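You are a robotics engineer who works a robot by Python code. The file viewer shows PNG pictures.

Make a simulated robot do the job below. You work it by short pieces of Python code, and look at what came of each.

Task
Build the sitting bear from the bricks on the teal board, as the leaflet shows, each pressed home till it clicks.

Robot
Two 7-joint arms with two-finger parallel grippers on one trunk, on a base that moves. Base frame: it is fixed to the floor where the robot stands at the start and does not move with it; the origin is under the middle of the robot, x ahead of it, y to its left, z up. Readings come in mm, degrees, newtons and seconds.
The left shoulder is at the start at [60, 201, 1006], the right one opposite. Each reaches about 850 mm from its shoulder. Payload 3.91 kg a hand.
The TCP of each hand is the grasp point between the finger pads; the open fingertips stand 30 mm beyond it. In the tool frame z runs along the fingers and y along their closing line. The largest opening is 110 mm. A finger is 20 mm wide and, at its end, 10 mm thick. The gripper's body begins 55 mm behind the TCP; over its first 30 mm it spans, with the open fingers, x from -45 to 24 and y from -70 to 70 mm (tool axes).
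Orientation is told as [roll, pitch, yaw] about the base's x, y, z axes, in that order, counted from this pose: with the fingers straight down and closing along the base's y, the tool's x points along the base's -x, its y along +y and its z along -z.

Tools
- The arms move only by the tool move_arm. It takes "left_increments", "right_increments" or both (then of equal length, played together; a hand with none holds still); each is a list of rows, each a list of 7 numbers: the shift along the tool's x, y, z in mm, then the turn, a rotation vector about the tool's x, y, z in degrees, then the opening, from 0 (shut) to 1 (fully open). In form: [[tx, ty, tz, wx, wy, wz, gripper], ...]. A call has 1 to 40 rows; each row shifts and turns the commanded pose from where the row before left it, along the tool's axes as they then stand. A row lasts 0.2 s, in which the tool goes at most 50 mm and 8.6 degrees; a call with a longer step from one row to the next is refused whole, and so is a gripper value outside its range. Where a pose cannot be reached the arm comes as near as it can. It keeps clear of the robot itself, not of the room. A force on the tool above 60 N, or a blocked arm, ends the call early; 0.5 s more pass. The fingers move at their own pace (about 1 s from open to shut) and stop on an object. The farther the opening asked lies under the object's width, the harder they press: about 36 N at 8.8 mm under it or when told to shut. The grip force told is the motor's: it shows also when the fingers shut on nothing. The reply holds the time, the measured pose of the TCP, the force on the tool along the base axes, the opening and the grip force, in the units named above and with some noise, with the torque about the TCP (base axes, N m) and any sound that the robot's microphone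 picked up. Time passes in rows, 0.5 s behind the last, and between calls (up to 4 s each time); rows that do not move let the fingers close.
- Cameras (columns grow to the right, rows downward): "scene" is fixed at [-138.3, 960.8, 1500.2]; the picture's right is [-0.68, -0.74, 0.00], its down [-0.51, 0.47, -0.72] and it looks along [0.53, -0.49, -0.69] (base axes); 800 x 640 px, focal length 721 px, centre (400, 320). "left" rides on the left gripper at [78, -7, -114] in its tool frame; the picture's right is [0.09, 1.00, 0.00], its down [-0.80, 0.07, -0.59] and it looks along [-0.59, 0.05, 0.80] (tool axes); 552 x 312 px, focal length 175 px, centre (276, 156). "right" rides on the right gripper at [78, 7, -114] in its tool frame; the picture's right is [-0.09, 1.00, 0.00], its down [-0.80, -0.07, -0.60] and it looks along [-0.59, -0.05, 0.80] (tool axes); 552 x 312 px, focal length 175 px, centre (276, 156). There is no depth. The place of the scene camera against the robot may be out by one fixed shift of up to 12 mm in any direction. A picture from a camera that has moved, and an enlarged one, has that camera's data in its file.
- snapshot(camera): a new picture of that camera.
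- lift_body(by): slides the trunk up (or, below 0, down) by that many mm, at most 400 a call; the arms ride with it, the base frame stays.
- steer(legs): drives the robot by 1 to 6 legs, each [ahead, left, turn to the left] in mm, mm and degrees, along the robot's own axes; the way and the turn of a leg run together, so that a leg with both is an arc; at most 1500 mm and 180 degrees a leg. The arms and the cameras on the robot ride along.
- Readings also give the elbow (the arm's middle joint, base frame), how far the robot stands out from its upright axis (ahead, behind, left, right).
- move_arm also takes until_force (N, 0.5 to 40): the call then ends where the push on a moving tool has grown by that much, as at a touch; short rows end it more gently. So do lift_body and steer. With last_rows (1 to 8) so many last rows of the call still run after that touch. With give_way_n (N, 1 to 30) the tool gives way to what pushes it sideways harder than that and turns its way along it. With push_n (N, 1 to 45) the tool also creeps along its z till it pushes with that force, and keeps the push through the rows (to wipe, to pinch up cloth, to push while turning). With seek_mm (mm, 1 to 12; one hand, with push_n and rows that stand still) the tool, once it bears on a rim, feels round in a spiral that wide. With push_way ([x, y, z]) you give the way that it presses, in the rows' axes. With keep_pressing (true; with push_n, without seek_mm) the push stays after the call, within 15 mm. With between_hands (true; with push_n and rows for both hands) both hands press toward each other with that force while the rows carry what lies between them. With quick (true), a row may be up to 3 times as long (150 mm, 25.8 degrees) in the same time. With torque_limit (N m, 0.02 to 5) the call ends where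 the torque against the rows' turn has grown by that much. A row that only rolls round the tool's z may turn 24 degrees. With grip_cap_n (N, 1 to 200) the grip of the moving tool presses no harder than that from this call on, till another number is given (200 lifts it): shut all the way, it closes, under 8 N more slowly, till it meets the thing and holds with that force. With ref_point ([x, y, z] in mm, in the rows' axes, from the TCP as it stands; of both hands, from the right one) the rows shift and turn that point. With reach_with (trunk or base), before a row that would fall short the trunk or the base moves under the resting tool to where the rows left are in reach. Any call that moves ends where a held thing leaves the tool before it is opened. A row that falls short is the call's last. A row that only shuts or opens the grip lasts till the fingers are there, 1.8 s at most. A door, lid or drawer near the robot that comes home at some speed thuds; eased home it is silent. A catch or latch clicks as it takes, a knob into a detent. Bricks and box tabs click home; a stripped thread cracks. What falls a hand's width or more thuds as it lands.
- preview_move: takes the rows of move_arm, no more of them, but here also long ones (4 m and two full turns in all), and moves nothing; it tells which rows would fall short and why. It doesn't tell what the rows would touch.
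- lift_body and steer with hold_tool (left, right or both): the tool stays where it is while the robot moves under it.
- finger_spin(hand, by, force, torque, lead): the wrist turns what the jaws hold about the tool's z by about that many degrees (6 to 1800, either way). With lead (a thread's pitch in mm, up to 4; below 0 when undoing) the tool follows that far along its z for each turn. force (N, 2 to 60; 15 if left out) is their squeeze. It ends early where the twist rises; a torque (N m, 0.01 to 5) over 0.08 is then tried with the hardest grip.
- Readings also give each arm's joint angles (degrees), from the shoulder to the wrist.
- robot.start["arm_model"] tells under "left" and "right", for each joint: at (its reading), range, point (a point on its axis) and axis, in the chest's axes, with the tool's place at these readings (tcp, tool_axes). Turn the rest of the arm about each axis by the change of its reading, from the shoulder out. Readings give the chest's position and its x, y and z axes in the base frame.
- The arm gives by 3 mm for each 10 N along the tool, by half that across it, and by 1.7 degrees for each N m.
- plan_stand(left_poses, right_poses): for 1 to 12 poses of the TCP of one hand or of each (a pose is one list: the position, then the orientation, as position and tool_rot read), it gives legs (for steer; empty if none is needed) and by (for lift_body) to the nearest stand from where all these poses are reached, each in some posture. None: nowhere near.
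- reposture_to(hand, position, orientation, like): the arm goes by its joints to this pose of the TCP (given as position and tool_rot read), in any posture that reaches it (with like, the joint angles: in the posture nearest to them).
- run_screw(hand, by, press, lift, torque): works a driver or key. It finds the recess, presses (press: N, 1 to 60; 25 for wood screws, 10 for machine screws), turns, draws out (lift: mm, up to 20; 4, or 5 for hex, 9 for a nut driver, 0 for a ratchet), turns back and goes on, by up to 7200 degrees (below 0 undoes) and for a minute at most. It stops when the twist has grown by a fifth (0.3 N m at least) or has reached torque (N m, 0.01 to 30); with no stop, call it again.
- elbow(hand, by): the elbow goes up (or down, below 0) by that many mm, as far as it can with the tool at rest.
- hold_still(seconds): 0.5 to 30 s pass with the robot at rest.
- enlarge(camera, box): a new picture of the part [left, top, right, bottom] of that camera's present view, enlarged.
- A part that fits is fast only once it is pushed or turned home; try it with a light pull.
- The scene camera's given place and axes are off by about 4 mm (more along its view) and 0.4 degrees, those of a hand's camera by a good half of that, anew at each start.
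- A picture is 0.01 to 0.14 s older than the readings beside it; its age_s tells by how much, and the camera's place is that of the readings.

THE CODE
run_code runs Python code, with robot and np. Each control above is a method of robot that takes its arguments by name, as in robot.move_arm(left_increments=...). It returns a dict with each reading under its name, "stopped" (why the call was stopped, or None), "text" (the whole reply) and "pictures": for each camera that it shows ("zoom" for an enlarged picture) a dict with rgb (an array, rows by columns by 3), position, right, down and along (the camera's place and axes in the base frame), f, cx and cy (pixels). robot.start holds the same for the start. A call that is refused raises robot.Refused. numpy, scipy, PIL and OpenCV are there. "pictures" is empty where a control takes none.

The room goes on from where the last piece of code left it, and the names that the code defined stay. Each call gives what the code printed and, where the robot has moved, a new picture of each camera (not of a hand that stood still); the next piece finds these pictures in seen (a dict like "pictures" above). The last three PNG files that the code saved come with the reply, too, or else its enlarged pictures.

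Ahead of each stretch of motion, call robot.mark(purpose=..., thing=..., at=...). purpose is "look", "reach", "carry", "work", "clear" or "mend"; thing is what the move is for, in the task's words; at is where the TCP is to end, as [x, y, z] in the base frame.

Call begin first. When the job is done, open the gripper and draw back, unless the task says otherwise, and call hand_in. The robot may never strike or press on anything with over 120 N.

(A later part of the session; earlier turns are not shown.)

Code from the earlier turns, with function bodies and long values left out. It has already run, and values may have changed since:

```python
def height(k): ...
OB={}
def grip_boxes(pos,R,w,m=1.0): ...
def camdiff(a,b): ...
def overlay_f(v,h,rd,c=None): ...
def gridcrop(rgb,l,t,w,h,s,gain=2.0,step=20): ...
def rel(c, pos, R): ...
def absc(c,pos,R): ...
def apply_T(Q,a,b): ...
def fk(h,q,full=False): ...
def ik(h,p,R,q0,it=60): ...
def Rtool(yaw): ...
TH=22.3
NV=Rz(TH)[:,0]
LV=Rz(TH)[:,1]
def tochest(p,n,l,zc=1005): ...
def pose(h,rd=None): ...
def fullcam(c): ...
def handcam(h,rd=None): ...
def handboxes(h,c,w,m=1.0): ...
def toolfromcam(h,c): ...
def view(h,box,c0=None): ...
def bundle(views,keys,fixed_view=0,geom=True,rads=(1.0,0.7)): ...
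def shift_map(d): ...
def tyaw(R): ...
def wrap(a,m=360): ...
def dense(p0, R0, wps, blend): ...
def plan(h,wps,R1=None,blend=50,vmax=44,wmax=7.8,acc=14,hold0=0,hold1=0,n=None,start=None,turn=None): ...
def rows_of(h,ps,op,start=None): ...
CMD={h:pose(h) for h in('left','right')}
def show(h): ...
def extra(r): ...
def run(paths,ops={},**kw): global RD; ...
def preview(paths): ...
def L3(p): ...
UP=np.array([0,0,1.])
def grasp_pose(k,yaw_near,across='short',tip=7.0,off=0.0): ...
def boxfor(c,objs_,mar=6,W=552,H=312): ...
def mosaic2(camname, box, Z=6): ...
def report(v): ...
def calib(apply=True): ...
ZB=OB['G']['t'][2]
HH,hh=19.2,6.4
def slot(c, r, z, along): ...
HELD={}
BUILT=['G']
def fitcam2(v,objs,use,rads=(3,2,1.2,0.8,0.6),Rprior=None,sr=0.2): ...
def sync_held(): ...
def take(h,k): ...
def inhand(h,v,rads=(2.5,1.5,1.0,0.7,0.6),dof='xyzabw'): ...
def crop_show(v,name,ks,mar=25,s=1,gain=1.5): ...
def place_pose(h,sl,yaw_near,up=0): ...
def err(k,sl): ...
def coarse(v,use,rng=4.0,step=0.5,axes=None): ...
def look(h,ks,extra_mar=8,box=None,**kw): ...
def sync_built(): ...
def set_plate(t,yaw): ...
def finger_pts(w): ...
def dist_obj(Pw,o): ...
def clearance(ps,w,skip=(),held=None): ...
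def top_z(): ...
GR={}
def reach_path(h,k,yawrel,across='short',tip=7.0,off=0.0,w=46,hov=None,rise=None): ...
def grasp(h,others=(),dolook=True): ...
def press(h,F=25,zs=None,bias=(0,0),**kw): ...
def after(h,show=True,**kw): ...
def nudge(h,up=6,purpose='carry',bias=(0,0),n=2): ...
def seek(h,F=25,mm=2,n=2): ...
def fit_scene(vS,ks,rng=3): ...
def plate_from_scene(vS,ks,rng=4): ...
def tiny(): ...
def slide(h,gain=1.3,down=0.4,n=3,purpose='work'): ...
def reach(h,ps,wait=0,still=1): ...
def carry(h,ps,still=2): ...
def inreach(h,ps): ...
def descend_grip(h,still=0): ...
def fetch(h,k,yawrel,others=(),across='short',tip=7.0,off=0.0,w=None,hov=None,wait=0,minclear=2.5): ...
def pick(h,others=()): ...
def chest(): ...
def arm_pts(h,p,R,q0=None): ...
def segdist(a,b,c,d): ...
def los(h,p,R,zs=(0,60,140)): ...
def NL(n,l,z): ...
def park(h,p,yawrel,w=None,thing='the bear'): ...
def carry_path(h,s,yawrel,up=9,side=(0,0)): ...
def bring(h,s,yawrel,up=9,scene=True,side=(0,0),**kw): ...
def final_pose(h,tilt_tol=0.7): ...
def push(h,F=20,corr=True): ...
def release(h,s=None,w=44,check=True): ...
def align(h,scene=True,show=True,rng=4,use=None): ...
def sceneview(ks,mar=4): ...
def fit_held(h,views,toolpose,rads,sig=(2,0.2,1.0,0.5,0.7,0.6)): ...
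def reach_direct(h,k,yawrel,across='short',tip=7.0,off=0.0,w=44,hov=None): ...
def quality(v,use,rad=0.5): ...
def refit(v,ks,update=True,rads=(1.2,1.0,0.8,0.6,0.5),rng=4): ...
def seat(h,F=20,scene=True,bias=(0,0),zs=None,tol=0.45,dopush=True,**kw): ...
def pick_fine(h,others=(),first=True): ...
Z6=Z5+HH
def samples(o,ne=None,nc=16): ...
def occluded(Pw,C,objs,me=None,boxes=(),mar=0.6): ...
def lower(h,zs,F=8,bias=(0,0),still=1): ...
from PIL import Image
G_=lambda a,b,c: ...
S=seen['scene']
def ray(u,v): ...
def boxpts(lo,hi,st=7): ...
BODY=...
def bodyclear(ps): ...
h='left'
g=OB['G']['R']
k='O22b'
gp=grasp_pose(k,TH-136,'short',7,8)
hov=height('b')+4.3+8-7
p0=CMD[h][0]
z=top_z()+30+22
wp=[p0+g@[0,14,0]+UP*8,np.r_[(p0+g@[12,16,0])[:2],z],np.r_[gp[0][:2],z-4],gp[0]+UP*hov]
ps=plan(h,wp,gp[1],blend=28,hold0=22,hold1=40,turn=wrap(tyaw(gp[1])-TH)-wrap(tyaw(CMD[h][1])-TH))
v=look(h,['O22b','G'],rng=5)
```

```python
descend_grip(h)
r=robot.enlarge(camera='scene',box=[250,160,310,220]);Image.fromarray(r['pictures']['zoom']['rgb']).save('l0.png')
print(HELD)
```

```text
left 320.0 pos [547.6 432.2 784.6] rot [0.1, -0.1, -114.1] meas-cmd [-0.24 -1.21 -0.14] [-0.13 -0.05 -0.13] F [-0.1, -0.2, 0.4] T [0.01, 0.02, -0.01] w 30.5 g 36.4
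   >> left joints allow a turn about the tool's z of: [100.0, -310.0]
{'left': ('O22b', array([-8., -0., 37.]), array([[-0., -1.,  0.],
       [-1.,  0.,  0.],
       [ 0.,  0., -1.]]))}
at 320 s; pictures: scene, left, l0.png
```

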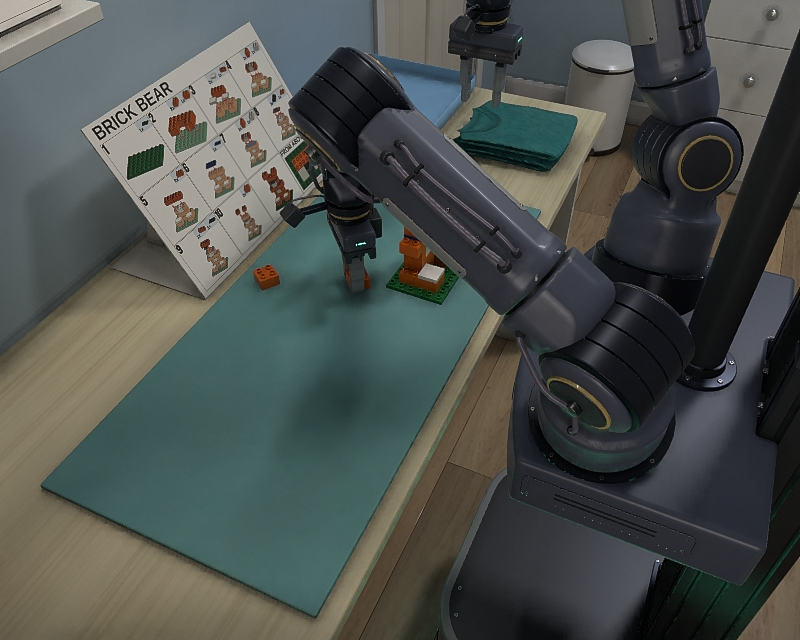

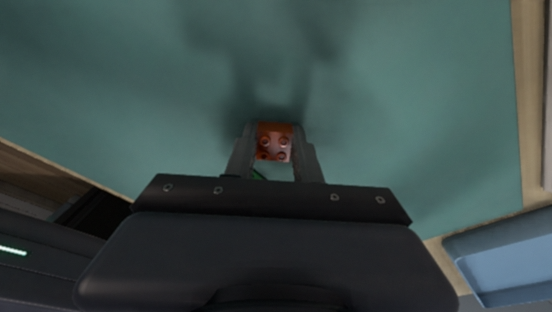

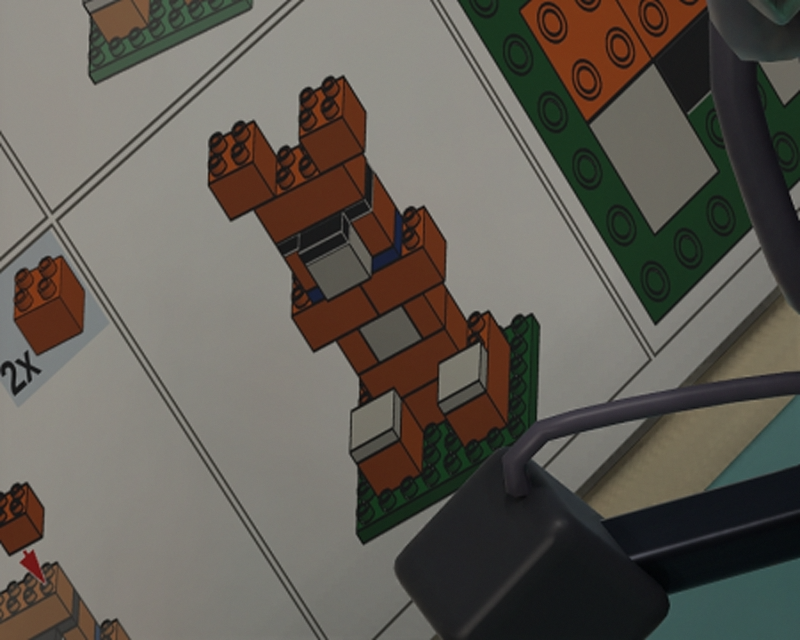

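```python
HI=[0,0];ZE=Z6+hh+HH
ps=carry_path(h,(5.5,3.5,ZE,'u'),-90,up=10.5)
bc=bodyclear(ps);print(bc,clearance(ps[:-2],31,held=HELD[h]))
assert bc[0]>18 and inreach(h,ps) and clearance(ps,31,held=HELD[h])[0]>3
carry(h,ps);e=align(h)
```

```text
O22b yawrel -90.5 rows 11 path clear [33.0, 27.4, 26.3, 13.8, 7.1] (24.5, 'G', 0) fingers at home (3.8, 'O24c', 0) open (8.8, 'O24c', 0)
(25.7, 'O24c', 0) (24.5, 'G', 0)
 preview: every row is in reach
left 322.9 pos [511.8 306.  930.6] rot [0.1, -0.1, -68.7] meas-cmd [ 0.74 -0.33  0.96] [-0.06 -0.13 -0.52] F [-0.3, 0.1, -0.6] T [-0.05, 0.0, -0.02] w 30.5 g 36.3
   >> left joints allow a turn about the tool's z of: [160.0, -250.0]
 plate by scene (1629, 0.076) moved [-0.01 -0.02  0.  ] -0.03 now [487.3 322.6 747.7] 111.79
 in hand O22b (169, 0.045, array([-7.52, -0.  , 36.92]), array([0.28, 0.14, 0.  ]))
 look left (1171, 0.086) [802, 802, 802] vis-cmd [0.08 0.65 0.47] vis-read [-0.66  0.97 -0.49] [-0.08  0.13  0.2 ]
 joint (290, 0.076, array([-7.27, -0.05, 36.61]), array([ 0.24,  0.34, -0.03]))
  O22b off slot (left, front, up) [ 1.24 -0.23 11.38] yaw,tilts [-0.26 -0.21  0.28]
at 323 s; pictures: scene, left, a.png, b.png
```

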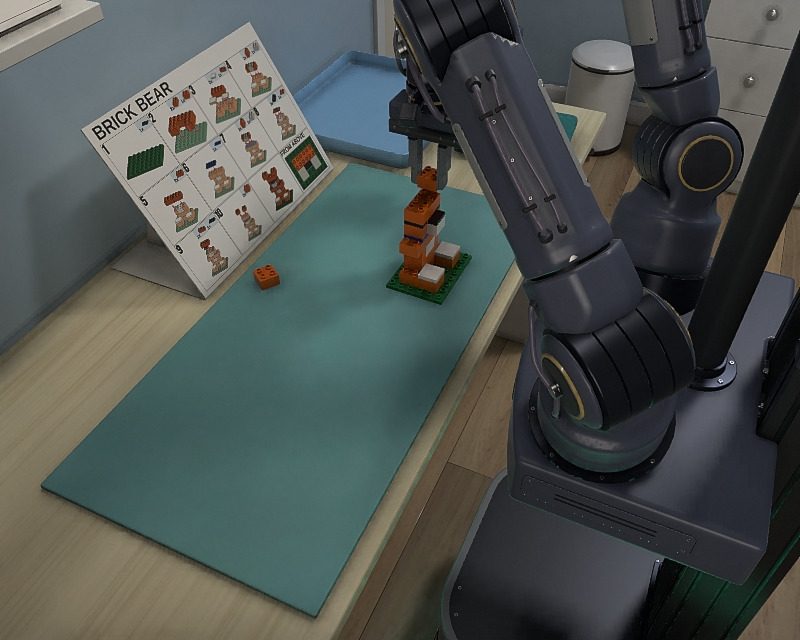

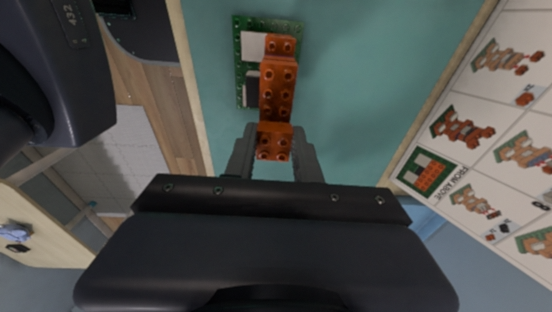

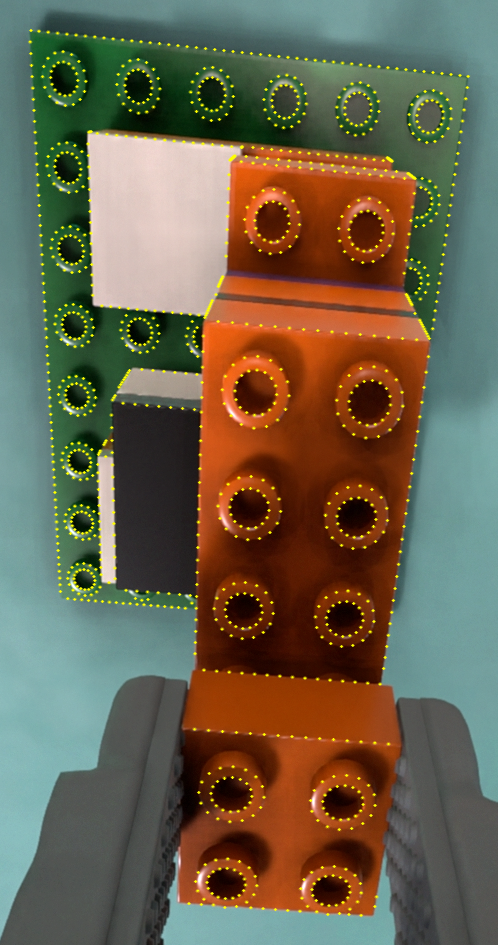

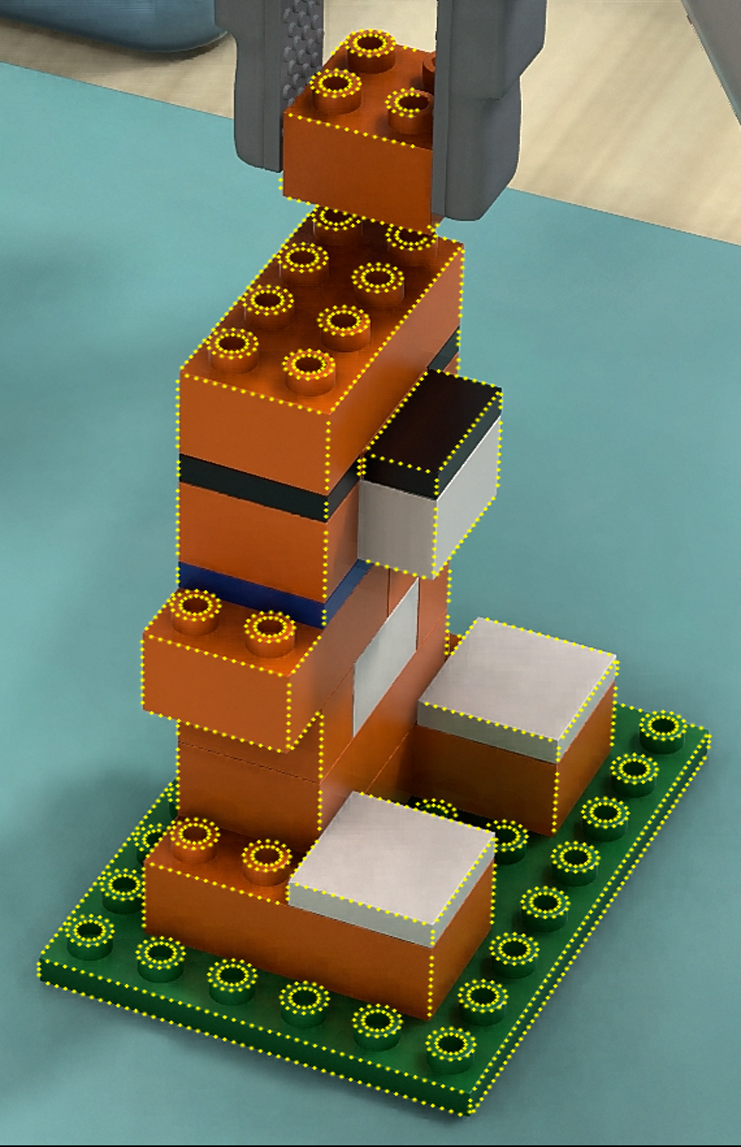

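```python
ok=seat('left',F=13,zs=[9.0,7.2,6.0,5.0,4.1,3.3,2.5])
```

```text
left 324.5 pos [512.2 303.6 923.2] rot [-0.2, -0.1, -68.0] meas-cmd [ 0.85 -2.12  1.97] [-0.03  0.15  0.24] F [-0.5, 0.3, 1.4] T [0.06, 0.02, 0.03] w 30.5 g 36.1
   >> left joints allow a turn about the tool's z of: [160.0, -250.0]
 plate by scene (1582, 0.072) moved [0. 0. 0.] 0.02 now [487.3 322.6 747.7] 111.81
 look left (1164, 0.079) [815, 815, 815] vis-cmd [ 0.4  -0.33  1.62] vis-read [-0.45  1.79 -0.36] [ 0.1  -0.11  0.03]
 joint (290, 0.074, array([-7.26, -0.09, 36.58]), array([ 0.38,  0.3 , -0.  ]))
  O22b off slot (left, front, up) [-0.4  -0.22  4.13] yaw,tilts [ 0.23 -0.26  0.44]
left 325.5 pos [511.  304.6 921.9] rot [-0.1, -0.2, -68.0] meas-cmd [-0.4  -1.08  0.39] [-0.16 -0.03 -0.03] F [1.1, -0.7, 4.2] T [0.02, -0.03, 0.03] w 30.5 g 35.7
   >> left joints allow a turn about the tool's z of: [160.0, -250.0]
 plate by scene (1581, 0.07) moved [0.08 0.32 0.  ] 0.13 now [487.4 323.  747.7] 111.94
 look left (1163, 0.078) [815, 815, 815] vis-cmd [-0.16  0.46  0.25] vis-read [ 0.24  1.54 -0.14] [ 0.1  -0.1   0.04]
 joint (290, 0.077, array([-7.31, -0.06, 36.62]), array([ 0.32,  0.26, -0.03]))
  O22b off slot (left, front, up) [0.08 0.15 3.01] yaw,tilts [ 0.14 -0.12  0.29]
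left 327.4 pos [511.9 305.7 918.8] rot [0.0, -0.1, -68.1] meas-cmd [ 0.66 -0.44  7.84] [ 0.03  0.05 -0.14] F [1.4, 0.4, 1.7] T [0.05, 0.0, 0.04] w 30.5 g 36.6
STOPPED stopped in row 6 (left hand): the force on the tool changed by as much as was asked; the commanded pose now lies on the row's line, as far along as the tool got
   >> left joints allow a turn about the tool's z of: [160.0, -250.0] | heard: click | stopped in row 6 (left hand): the force on the tool changed by as much as was asked; the commanded pose now lies on the row's line, as far along as the tool got
 plate by scene (1579, 0.071) moved [0.03 0.24 0.  ] -0.06 now [487.4 323.2 747.7] 111.88
 look left (1165, 0.075) [838, 838, 838] vis-cmd [-0.64  0.58 -0.1 ] vis-read [-0.64  0.58 -0.1 ] [ 0.12 -0.13  0.13]
 joint (258, 0.071, array([-7.17, -0.04, 36.49]), array([ 0.27,  0.37, -0.03]))
  O22b off slot (left, front, up) [0.21 0.08 0.08] yaw,tilts [ 0.18 -0.33  0.11]
CLICK True
at 327 s; pictures: scene, left, z.png, a.png, b.png
```

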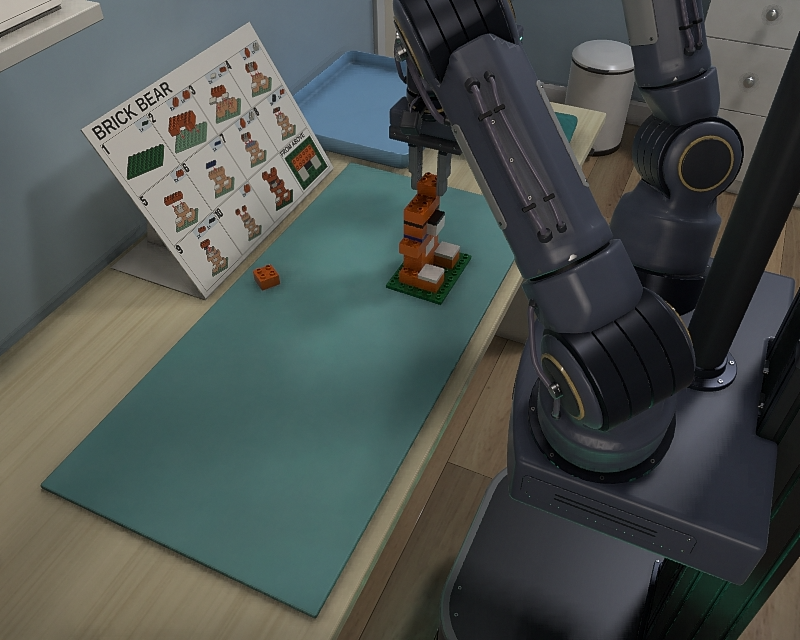

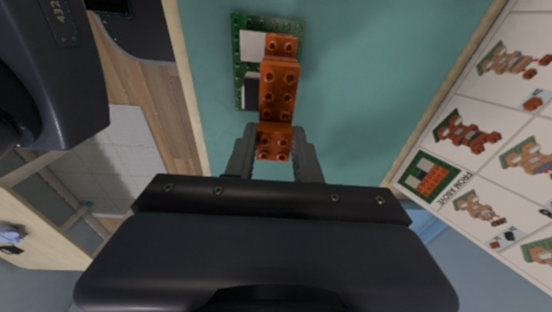

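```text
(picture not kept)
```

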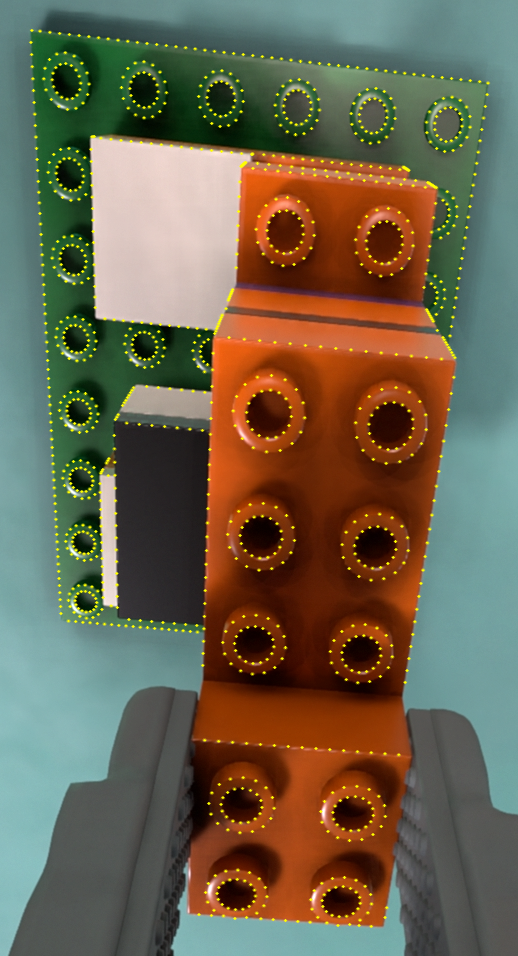

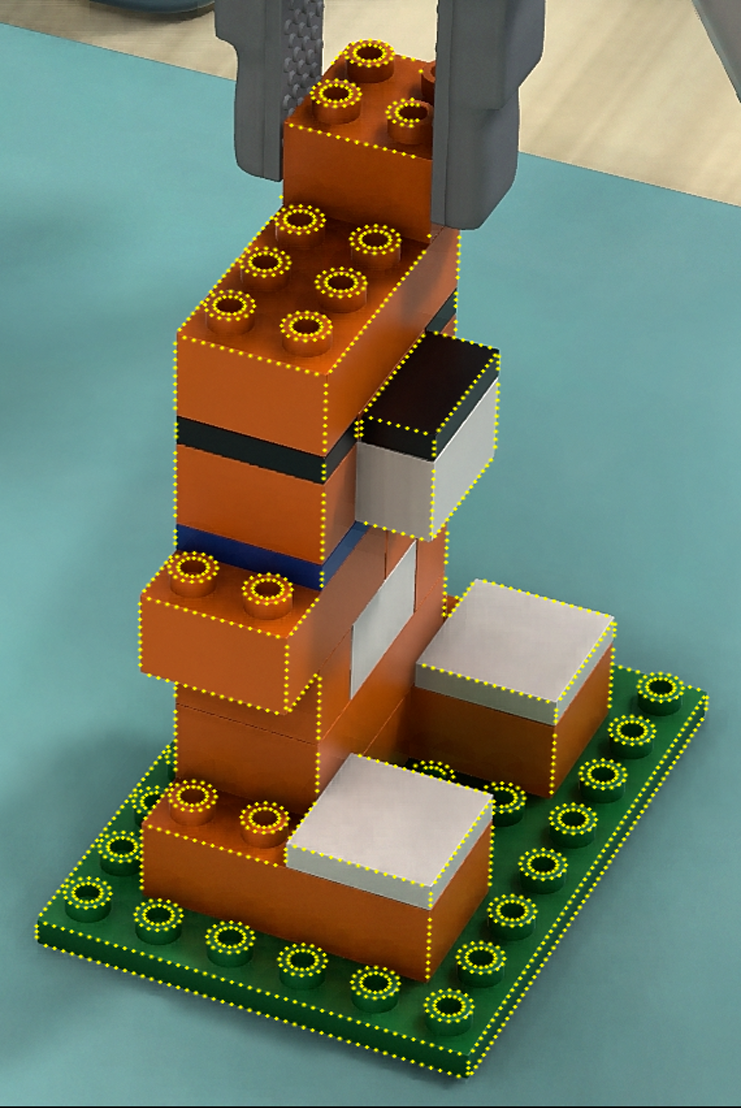

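```python
release('left')
for y in (-124,-34):
    ps=reach_path(h,'O22a',y,'short',7,-8,44)
    print(y,inreach(h,ps),bodyclear(ps))
    for p,R in ps: print(p.round(1),round(tyaw(R)-TH,1),clearance([(p,R)],44))
```

```text
left 328.2 pos [512.1 305.5 919.1] rot [-0.2, 0.0, -68.1] meas-cmd [ 0.84 -0.78 -0.41] [-0.1   0.35 -0.13] F [0.3, 0.0, 0.3] T [0.0, 0.0, 0.02] w 44.6 g 0.1
   >> left joints allow a turn about the tool's z of: [160.0, -250.0]
 plate by scene (1747, 0.077) moved [-0.38 -0.46  0.  ] -0.06 now [487.  322.7 747.7] 111.82
 finger clearance (5.5, 'O22b', 0)
O22a yawrel -123.8 rows 12 path clear (5.5, 'O22b', 0) grasp clear (1000000000.0, None, None)
 preview: every row is in reach
-124 True (62.0, 'leaflet', 11)
[511.3 306.3 928.3] -90.3 (5.5, 'O22b', 0)
[512.1 307.6 949.6] -90.6 (16.0, 'O22b', 0)
[526.3 330.4 965.9] -93.0 (30.6, 'O22b', 0)
[547.3 364.  965.7] -96.9 (43.4, 'O22b', 0)
[567.1 395.8 954. ] -101.6 (55.4, 'O24c', 0)
[584.1 423.  930.7] -106.6 (69.1, 'O24c', 0)
[600.9 450.  907.1] -111.7 (100.0, 'KP2', 0)
[617.8 477.1 883.5] -116.4 (88.3, 'O22a', 0)
[634.6 504.1 859.9] -120.5 (59.2, 'O22a', 0)
[645.  520.8 835.1] -123.0 (35.1, 'O22a', 0)
[646.1 522.5 815.8] -123.8 (17.4, 'O22a', 0)
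[646.1 522.5 808.8] -123.8 (12.1, 'O22a', 0)
O22a yawrel -33.8 rows 12 path clear (5.5, 'O22b', 0) grasp clear (1000000000.0, None, None)
 preview: every row is in reach
-34 True (48.2, 'leaflet', 11)
[511.3 306.3 929.2] -90.3 (5.5, 'O22b', 0)
[512.7 308.4 952.4] -89.5 (18.1, 'O22b', 0)
[530.1 335.3 965.9] -84.9 (30.6, 'O22b', 0)
[553.5 371.4 964.6] -77.7 (43.0, 'O22b', 0)
[572.7 401.  950. ] -70.1 (57.9, 'O24c', 0)
[588.8 425.9 929.3] -62.6 (72.8, 'O24c', 0)
[604.9 450.6 908.8] -55.0 (99.9, 'KP2', 0)
[621.9 476.8 887. ] -47.4 (87.0, 'O22a', 0)
[640.9 506.1 862.6] -40.1 (61.6, 'O22a', 0)
[653.9 526.2 837.4] -35.5 (37.0, 'O22a', 0)
[655.6 528.8 816.4] -33.8 (17.9, 'O22a', 0)
[655.6 528.8 808.8] -33.8 (12.1, 'O22a', 0)
at 328 s; pictures: scene, left, b.png
```

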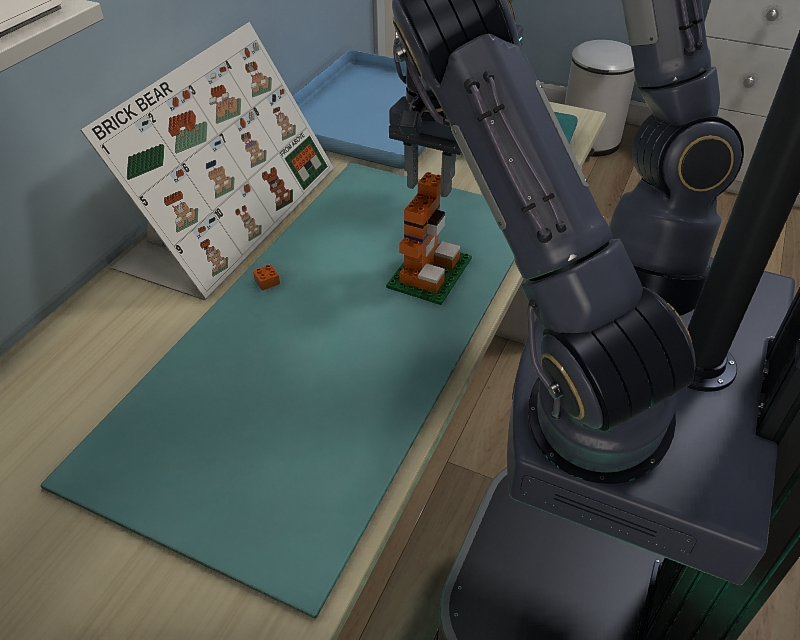

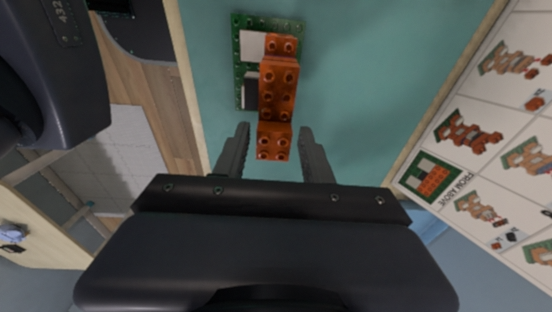

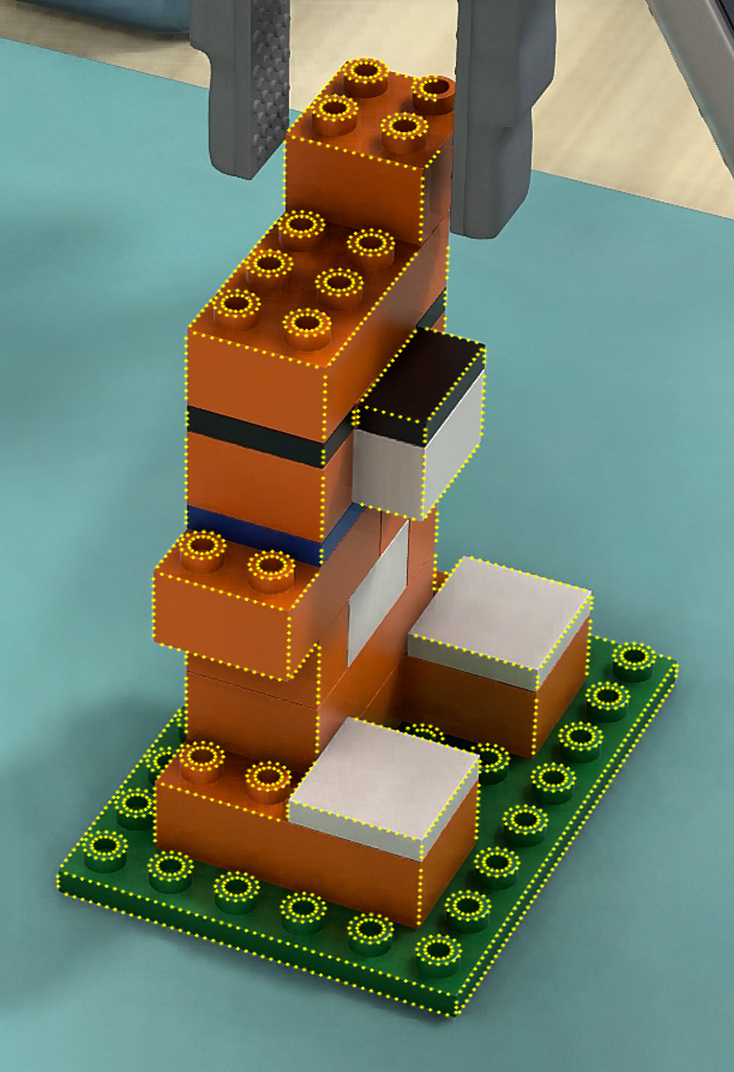

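```python
fetch(h,'O22a',-124,off=-8)
print(HELD)
```

```text
O22a yawrel -123.8 rows 12 path clear (5.5, 'O22b', 0) grasp clear (1000000000.0, None, None)
 preview: every row is in reach
left 331.1 pos [645.2 520.1 806.7] rot [-0.4, -0.1, -101.4] meas-cmd [-0.94 -2.41 -2.14] [-0.02  0.41  0.1 ] F [0.5, 0.2, 0.2] T [-0.01, 0.01, -0.02] w 44.6 g 0.0
   >> left joints allow a turn about the tool's z of: [90.0, -290.0]
 look left (217, 0.064) [162, 162, 162] vis-cmd [-1.15 -1.34 -1.1 ] vis-read [-0.22  1.07  1.04] [-0.09 -0.07 -0.09]
left 332.7 pos [646.1 520.7 783.8] rot [0.1, -0.1, -101.4] meas-cmd [-0.04 -1.81 -0.94] [-0.12 -0.08  0.1 ] F [-0.4, -0.5, 0.4] T [-0.03, -0.02, 0.0] w 30.8 g 35.7
   >> left joints allow a turn about the tool's z of: [90.0, -290.0]
{'left': ('O22a', array([ 8.,  0., 37.]), array([[-1., -0.,  0.],
       [-0.,  1.,  0.],
       [ 0., -0., -1.]]))}
at 333 s; pictures: scene, left, c.png
```

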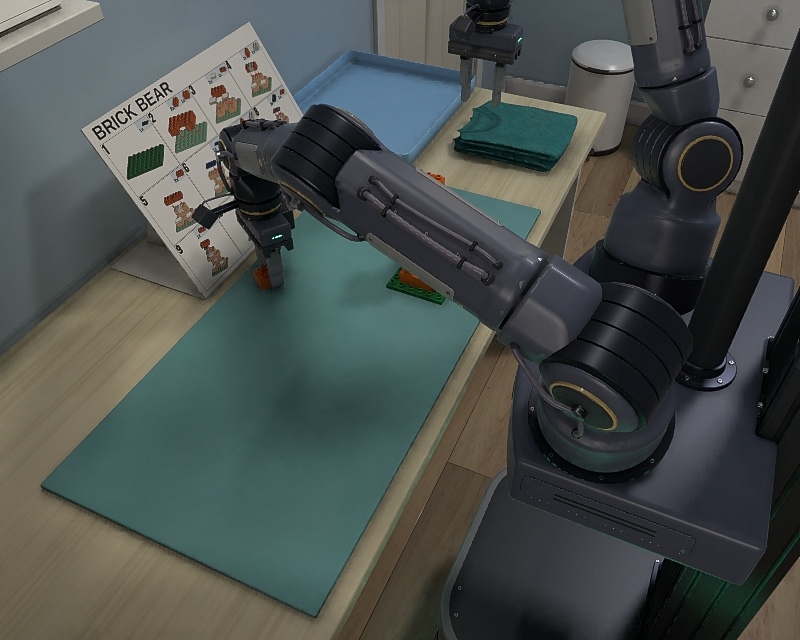

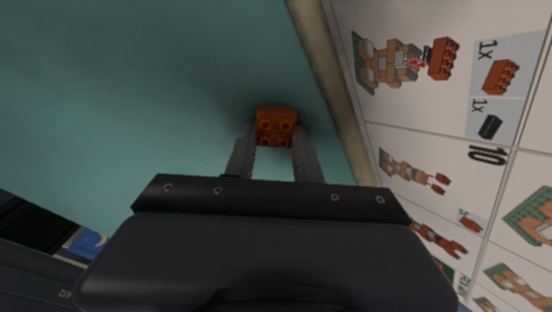

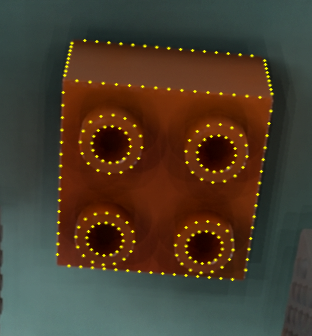

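```python
ps=carry_path(h,(1.5,3.5,ZE,'u'),-90,up=10.5)
bc=bodyclear(ps);print(bc)
assert bc[0]>18 and inreach(h,ps) and clearance(ps,31,held=HELD[h])[0]>3
carry(h,ps);e=align(h)
```

```text
O22a yawrel -90.5 rows 11 path clear [61.1, 39.2, 32.5, 14.2, 7.1] (61.1, 'O24c', 6) fingers at home (3.9, 'O24c', 0) open (8.9, 'O24c', 0)
(54.6, 'leaflet', 0)
 preview: every row is in reach
left 335.4 pos [493.1 351.6 928.2] rot [-0.3, 0.0, -68.3] meas-cmd [ 0.16  0.64 -1.44] [-0.11  0.28 -0.12] F [-0.7, 0.3, -0.5] T [0.03, 0.0, 0.02] w 30.7 g 36.3
   >> left joints allow a turn about the tool's z of: [160.0, -260.0]
 plate by scene (1394, 0.067) moved [-0.01  0.05  0.  ] 0.02 now [487.  322.8 747.7] 111.85
 in hand O22a (198, 0.067, array([ 8.4 , -0.06, 36.46]), array([0.6 , 0.06, 0.12]))
 look left (1162, 0.089) [741, 741, 741] vis-cmd [-1.16  1.22 -1.85] vis-read [-1.33  0.58 -0.42] [-0.02 -0.14  0.11]
 joint (383, 0.075, array([ 8.72, -0.09, 35.85]), array([0.54, 0.15, 0.09]))
  O22a off slot (left, front, up) [2.18 0.83 9.79] yaw,tilts [-0.13 -0.08  0.71]
at 335 s; pictures: scene, left, a.png, b.png
```

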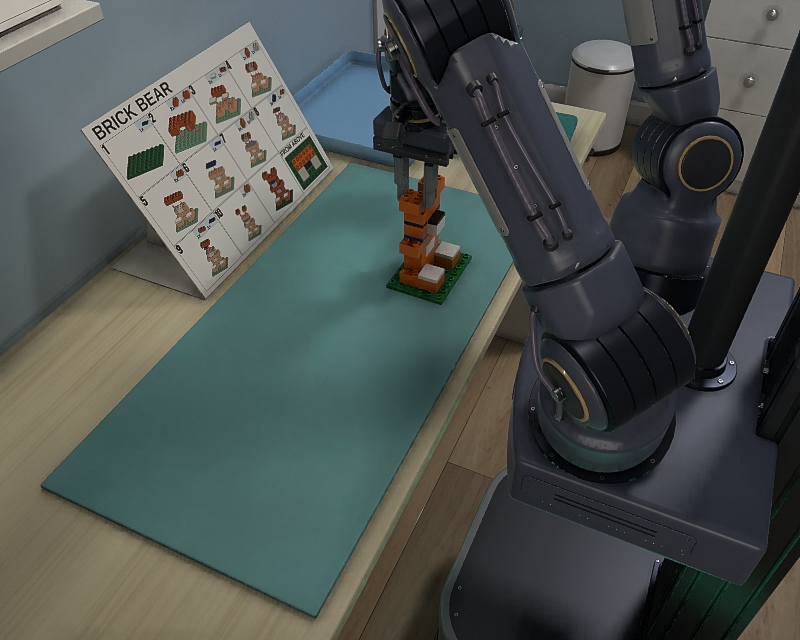

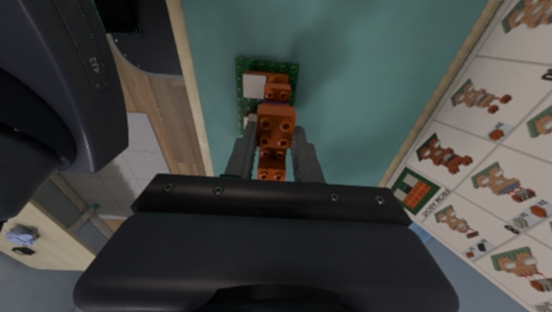

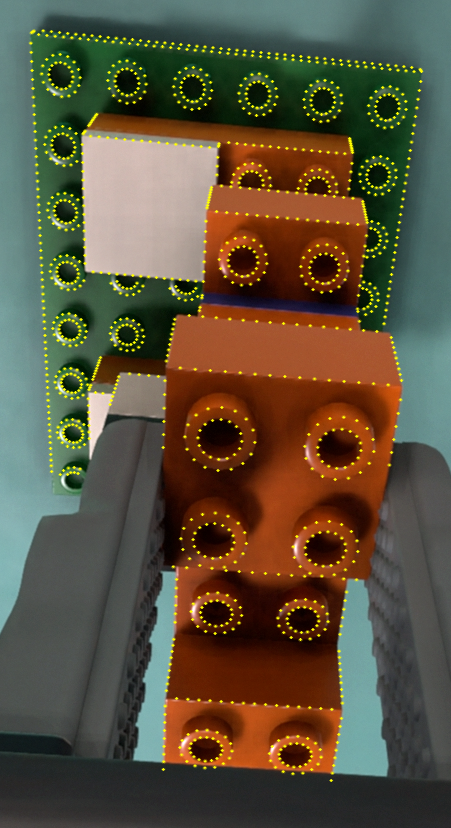

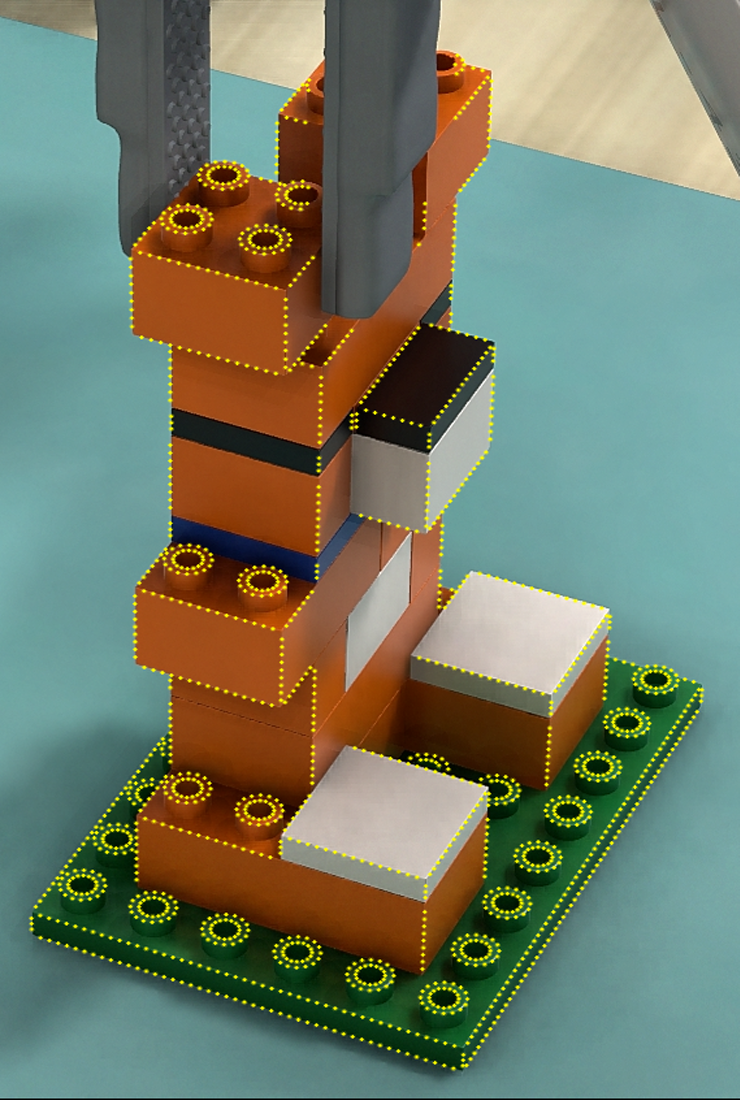

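```python
ok=seat('left',F=13,zs=[8.4,7.0,5.9,5.0,4.1,3.3,2.5])
```

```text
left 337.0 pos [493.  348.4 922.5] rot [0.7, -0.4, -68.3] meas-cmd [ 0.06 -1.95  1.99] [-0.17 -0.24 -0.24] F [-0.7, 0.3, 0.9] T [0.03, -0.01, 0.01] w 30.3 g 36.0
   >> left joints allow a turn about the tool's z of: [160.0, -260.0]
 plate by scene (1389, 0.065) moved [ 0. -0.  0.] 0.0 now [487.  322.8 747.7] 111.85
 look left (1182, 0.089) [766, 766, 766] vis-cmd [ 0.79 -0.62  2.2 ] vis-read [0.73 1.33 0.2 ] [ 0.04 -0.11  0.13]
 joint (386, 0.068, array([ 8.78, -0.1 , 35.78]), array([0.51, 0.16, 0.12]))
  O22a off slot (left, front, up) [-0.97 -0.69  4.73] yaw,tilts [-0.13  0.25 -0.3 ]
left 338.3 pos [493.5 349.8 921.7] rot [0.6, -0.4, -68.3] meas-cmd [ 0.78 -0.58  0.93] [-0.07  0.2  -0.13] F [0.1, -0.4, 0.5] T [0.0, 0.03, 0.01] w 30.3 g 36.1
STOPPED stopped in row 4 (left hand): the force on the tool changed by as much as was asked; the commanded pose now lies on the row's line, as far along as the tool got
   >> left joints allow a turn about the tool's z of: [160.0, -260.0] | stopped in row 4 (left hand): the force on the tool changed by as much as was asked; the commanded pose now lies on the row's line, as far along as the tool got
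 plate by scene (1389, 0.064) moved [0.89 0.36 0.  ] -0.32 now [487.9 323.1 747.7] 111.53
 look left (1154, 0.091) [734, 734, 734] vis-cmd [-0.31  0.6   0.7 ] vis-read [-0.31  0.6   0.7 ] [ 0.09 -0.19  0.11]
 joint (387, 0.072, array([ 8.74, -0.1 , 35.91]), array([0.57, 0.23, 0.12]))
  O22a off slot (left, front, up) [-0.09  0.69  4.31] yaw,tilts [ 0.16  0.15 -0.24]
left 339.4 pos [493.9 349.6 922. ] rot [0.6, -0.5, -68.3] meas-cmd [ 0.1  -1.14  1.1 ] [-0.19  0.15 -0.11] F [-0.6, -1.0, 1.4] T [-0.05, -0.05, -0.04] w 30.3 g 36.3
   >> left joints allow a turn about the tool's z of: [160.0, -260.0]
 plate by scene (1386, 0.064) moved [ 0.05 -0.08  0.  ] 0.14 now [487.9 323.1 747.7] 111.67
 look left (1148, 0.089) [743, 743, 743] vis-cmd [-0.44  0.07  0.89] vis-read [-0.54  1.2  -0.21] [ 0.11 -0.19  0.11]
 joint (386, 0.072, array([ 8.7 , -0.1 , 35.92]), array([0.53, 0.14, 0.06]))
  O22a off slot (left, front, up) [0.18 0.32 3.66] yaw,tilts [ 0.09  0.33 -0.29]
left 341.3 pos [494.1 350.1 919.2] rot [0.6, -0.4, -68.3] meas-cmd [ 0.74 -0.7   9.01] [-0.01  0.23 -0.11] F [-0.3, 0.2, 0.8] T [0.02, 0.01, 0.01] w 30.3 g 35.8
STOPPED stopped in row 7 (left hand): the force on the tool changed by as much as was asked; the commanded pose now lies on the row's line, as far along as the tool got
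   >> left joints allow a turn about the tool's z of: [160.0, -260.0] | heard: click | stopped in row 7 (left hand): the force on the tool changed by as much as was asked; the commanded pose now lies on the row's line, as far along as the tool got
 plate by scene (1390, 0.07) moved [1.  0.8 0. ] -0.05 now [488.9 323.9 747.7] 111.62
 look left (1126, 0.089) [717, 717, 717] vis-cmd [ 0.46  1.45 -0.64] vis-read [ 0.46  1.45 -0.64] [ 0.11 -0.03  0.06]
 joint (380, 0.092, array([ 8.51, -0.07, 36.29]), array([ 0.4 ,  0.3 , -0.09]))
  O22a off slot (left, front, up) [-0.02  0.24  0.09] yaw,tilts [ 0.23  0.01 -0.26]
CLICK True
at 341 s; pictures: scene, left, z.png, a.png, b.png
```

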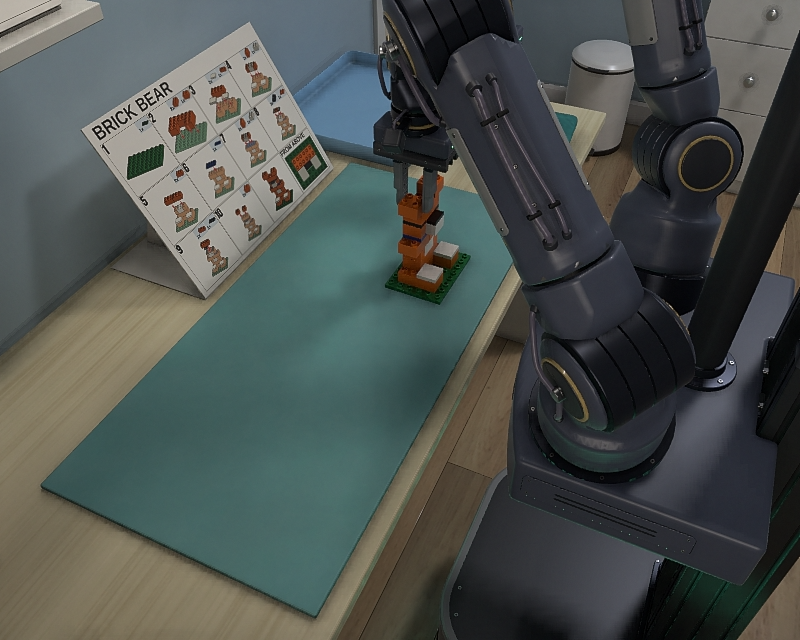

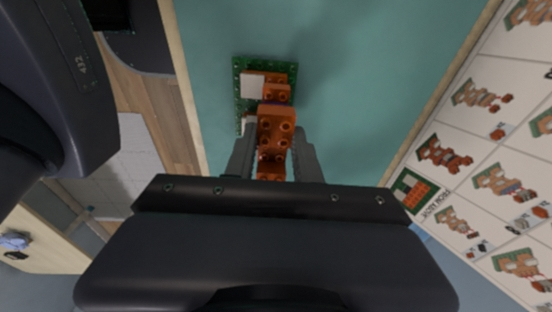

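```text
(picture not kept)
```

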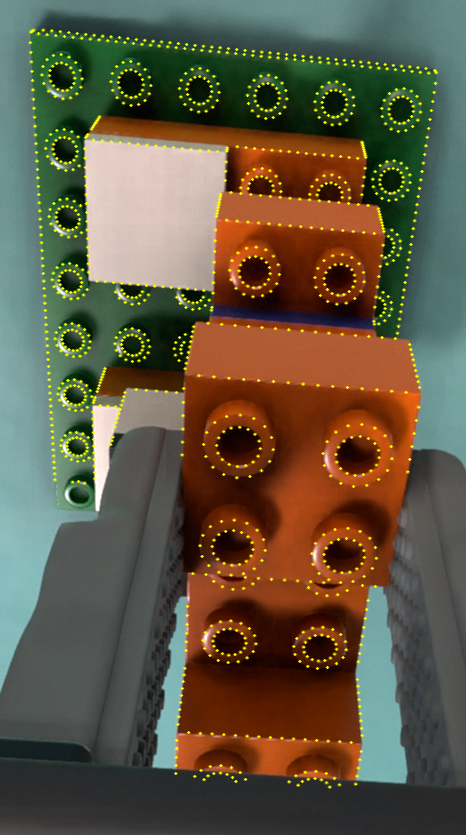

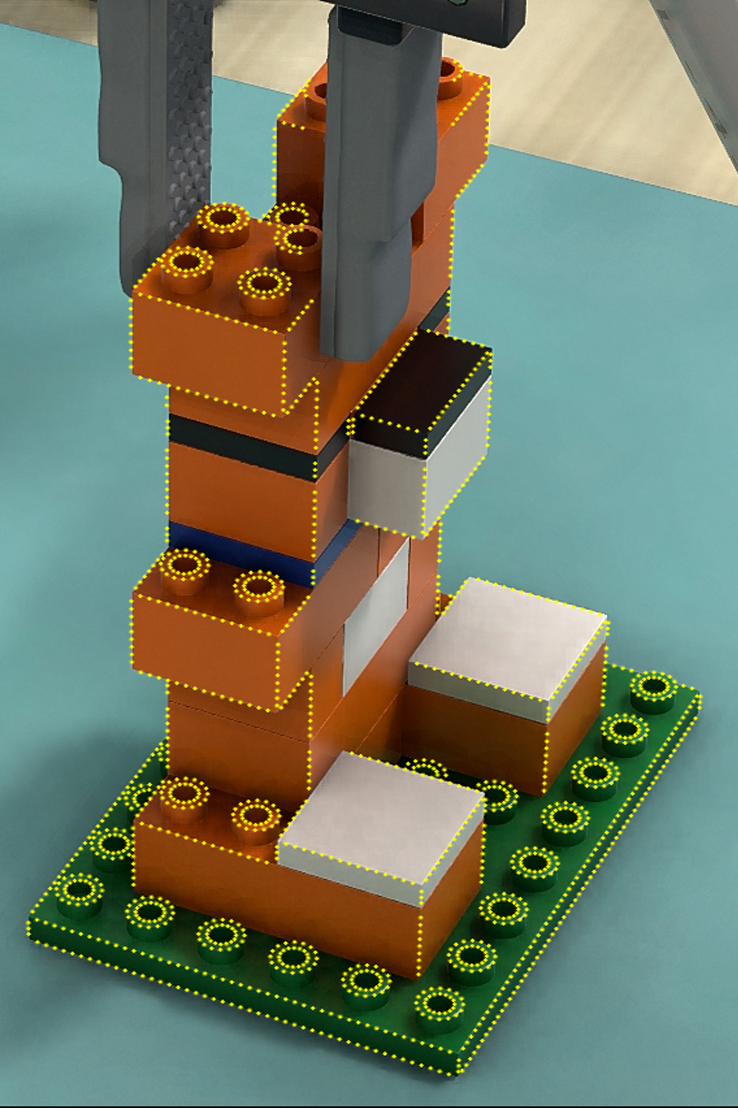

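```python
release('left')
p0,R0=CMD[h];g=OB['G']['R']
e=p0+g@np.array([-10,55,0.])+UP*120
ps=plan(h,[p0+UP*55,e],R0,blend=25)
print(len(ps),clearance(ps,44),bodyclear(ps));assert inreach(h,ps)
robot.mark(purpose='clear',thing='the finished bear',at=L3(e))
ws=[44 if p[2]<p0[2]+35 else 80 for p,R in ps]
run({h:ps},{h:ws})
vS=sceneview(BUILT,8);plate_from_scene(vS,BUILT,rng=8);crop_show(vS,'b.png',BUILT,8,1.2)
r=robot.enlarge(camera='scene',box=[345,165,520,305]);Image.fromarray(r['pictures']['zoom']['rgb']).save('l0.png')
```

```text
left 342.0 pos [494.2 350.1 918.8] rot [0.6, -0.3, -68.4] meas-cmd [-0.36 -1.45 -0.3 ] [-0.01  0.06 -0.16] F [-1.0, -0.6, 0.0] T [0.0, -0.04, 0.02] w 44.4 g 0.0
   >> left joints allow a turn about the tool's z of: [160.0, -260.0]
 plate by scene (1596, 0.073) moved [-0.89 -0.49  0.  ] 0.15 now [488.  323.4 747.7] 111.77
 finger clearance (5.1, 'O22a', 0)
7 (5.1, 'O22a', 0) (75.9, 'O22a', 0)
 preview: every row is in reach
left 343.9 pos [ 444.8  321.4 1038.5] rot [0.5, -0.3, -68.4] meas-cmd [-2.39 -0.46 -0.6 ] [-0.05  0.16 -0.16] F [0.0, 1.1, -0.5] T [0.01, 0.02, 0.0] w 80.7 g 0.0
   >> left joints allow a turn about the tool's z of: [170.0, -230.0]
 plate by scene (1821, 0.074) moved [ 0.   -0.02  0.  ] -0.01 now [488.  323.4 747.7] 111.76
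at 344 s; pictures: scene, left, b.png, l0.png
```

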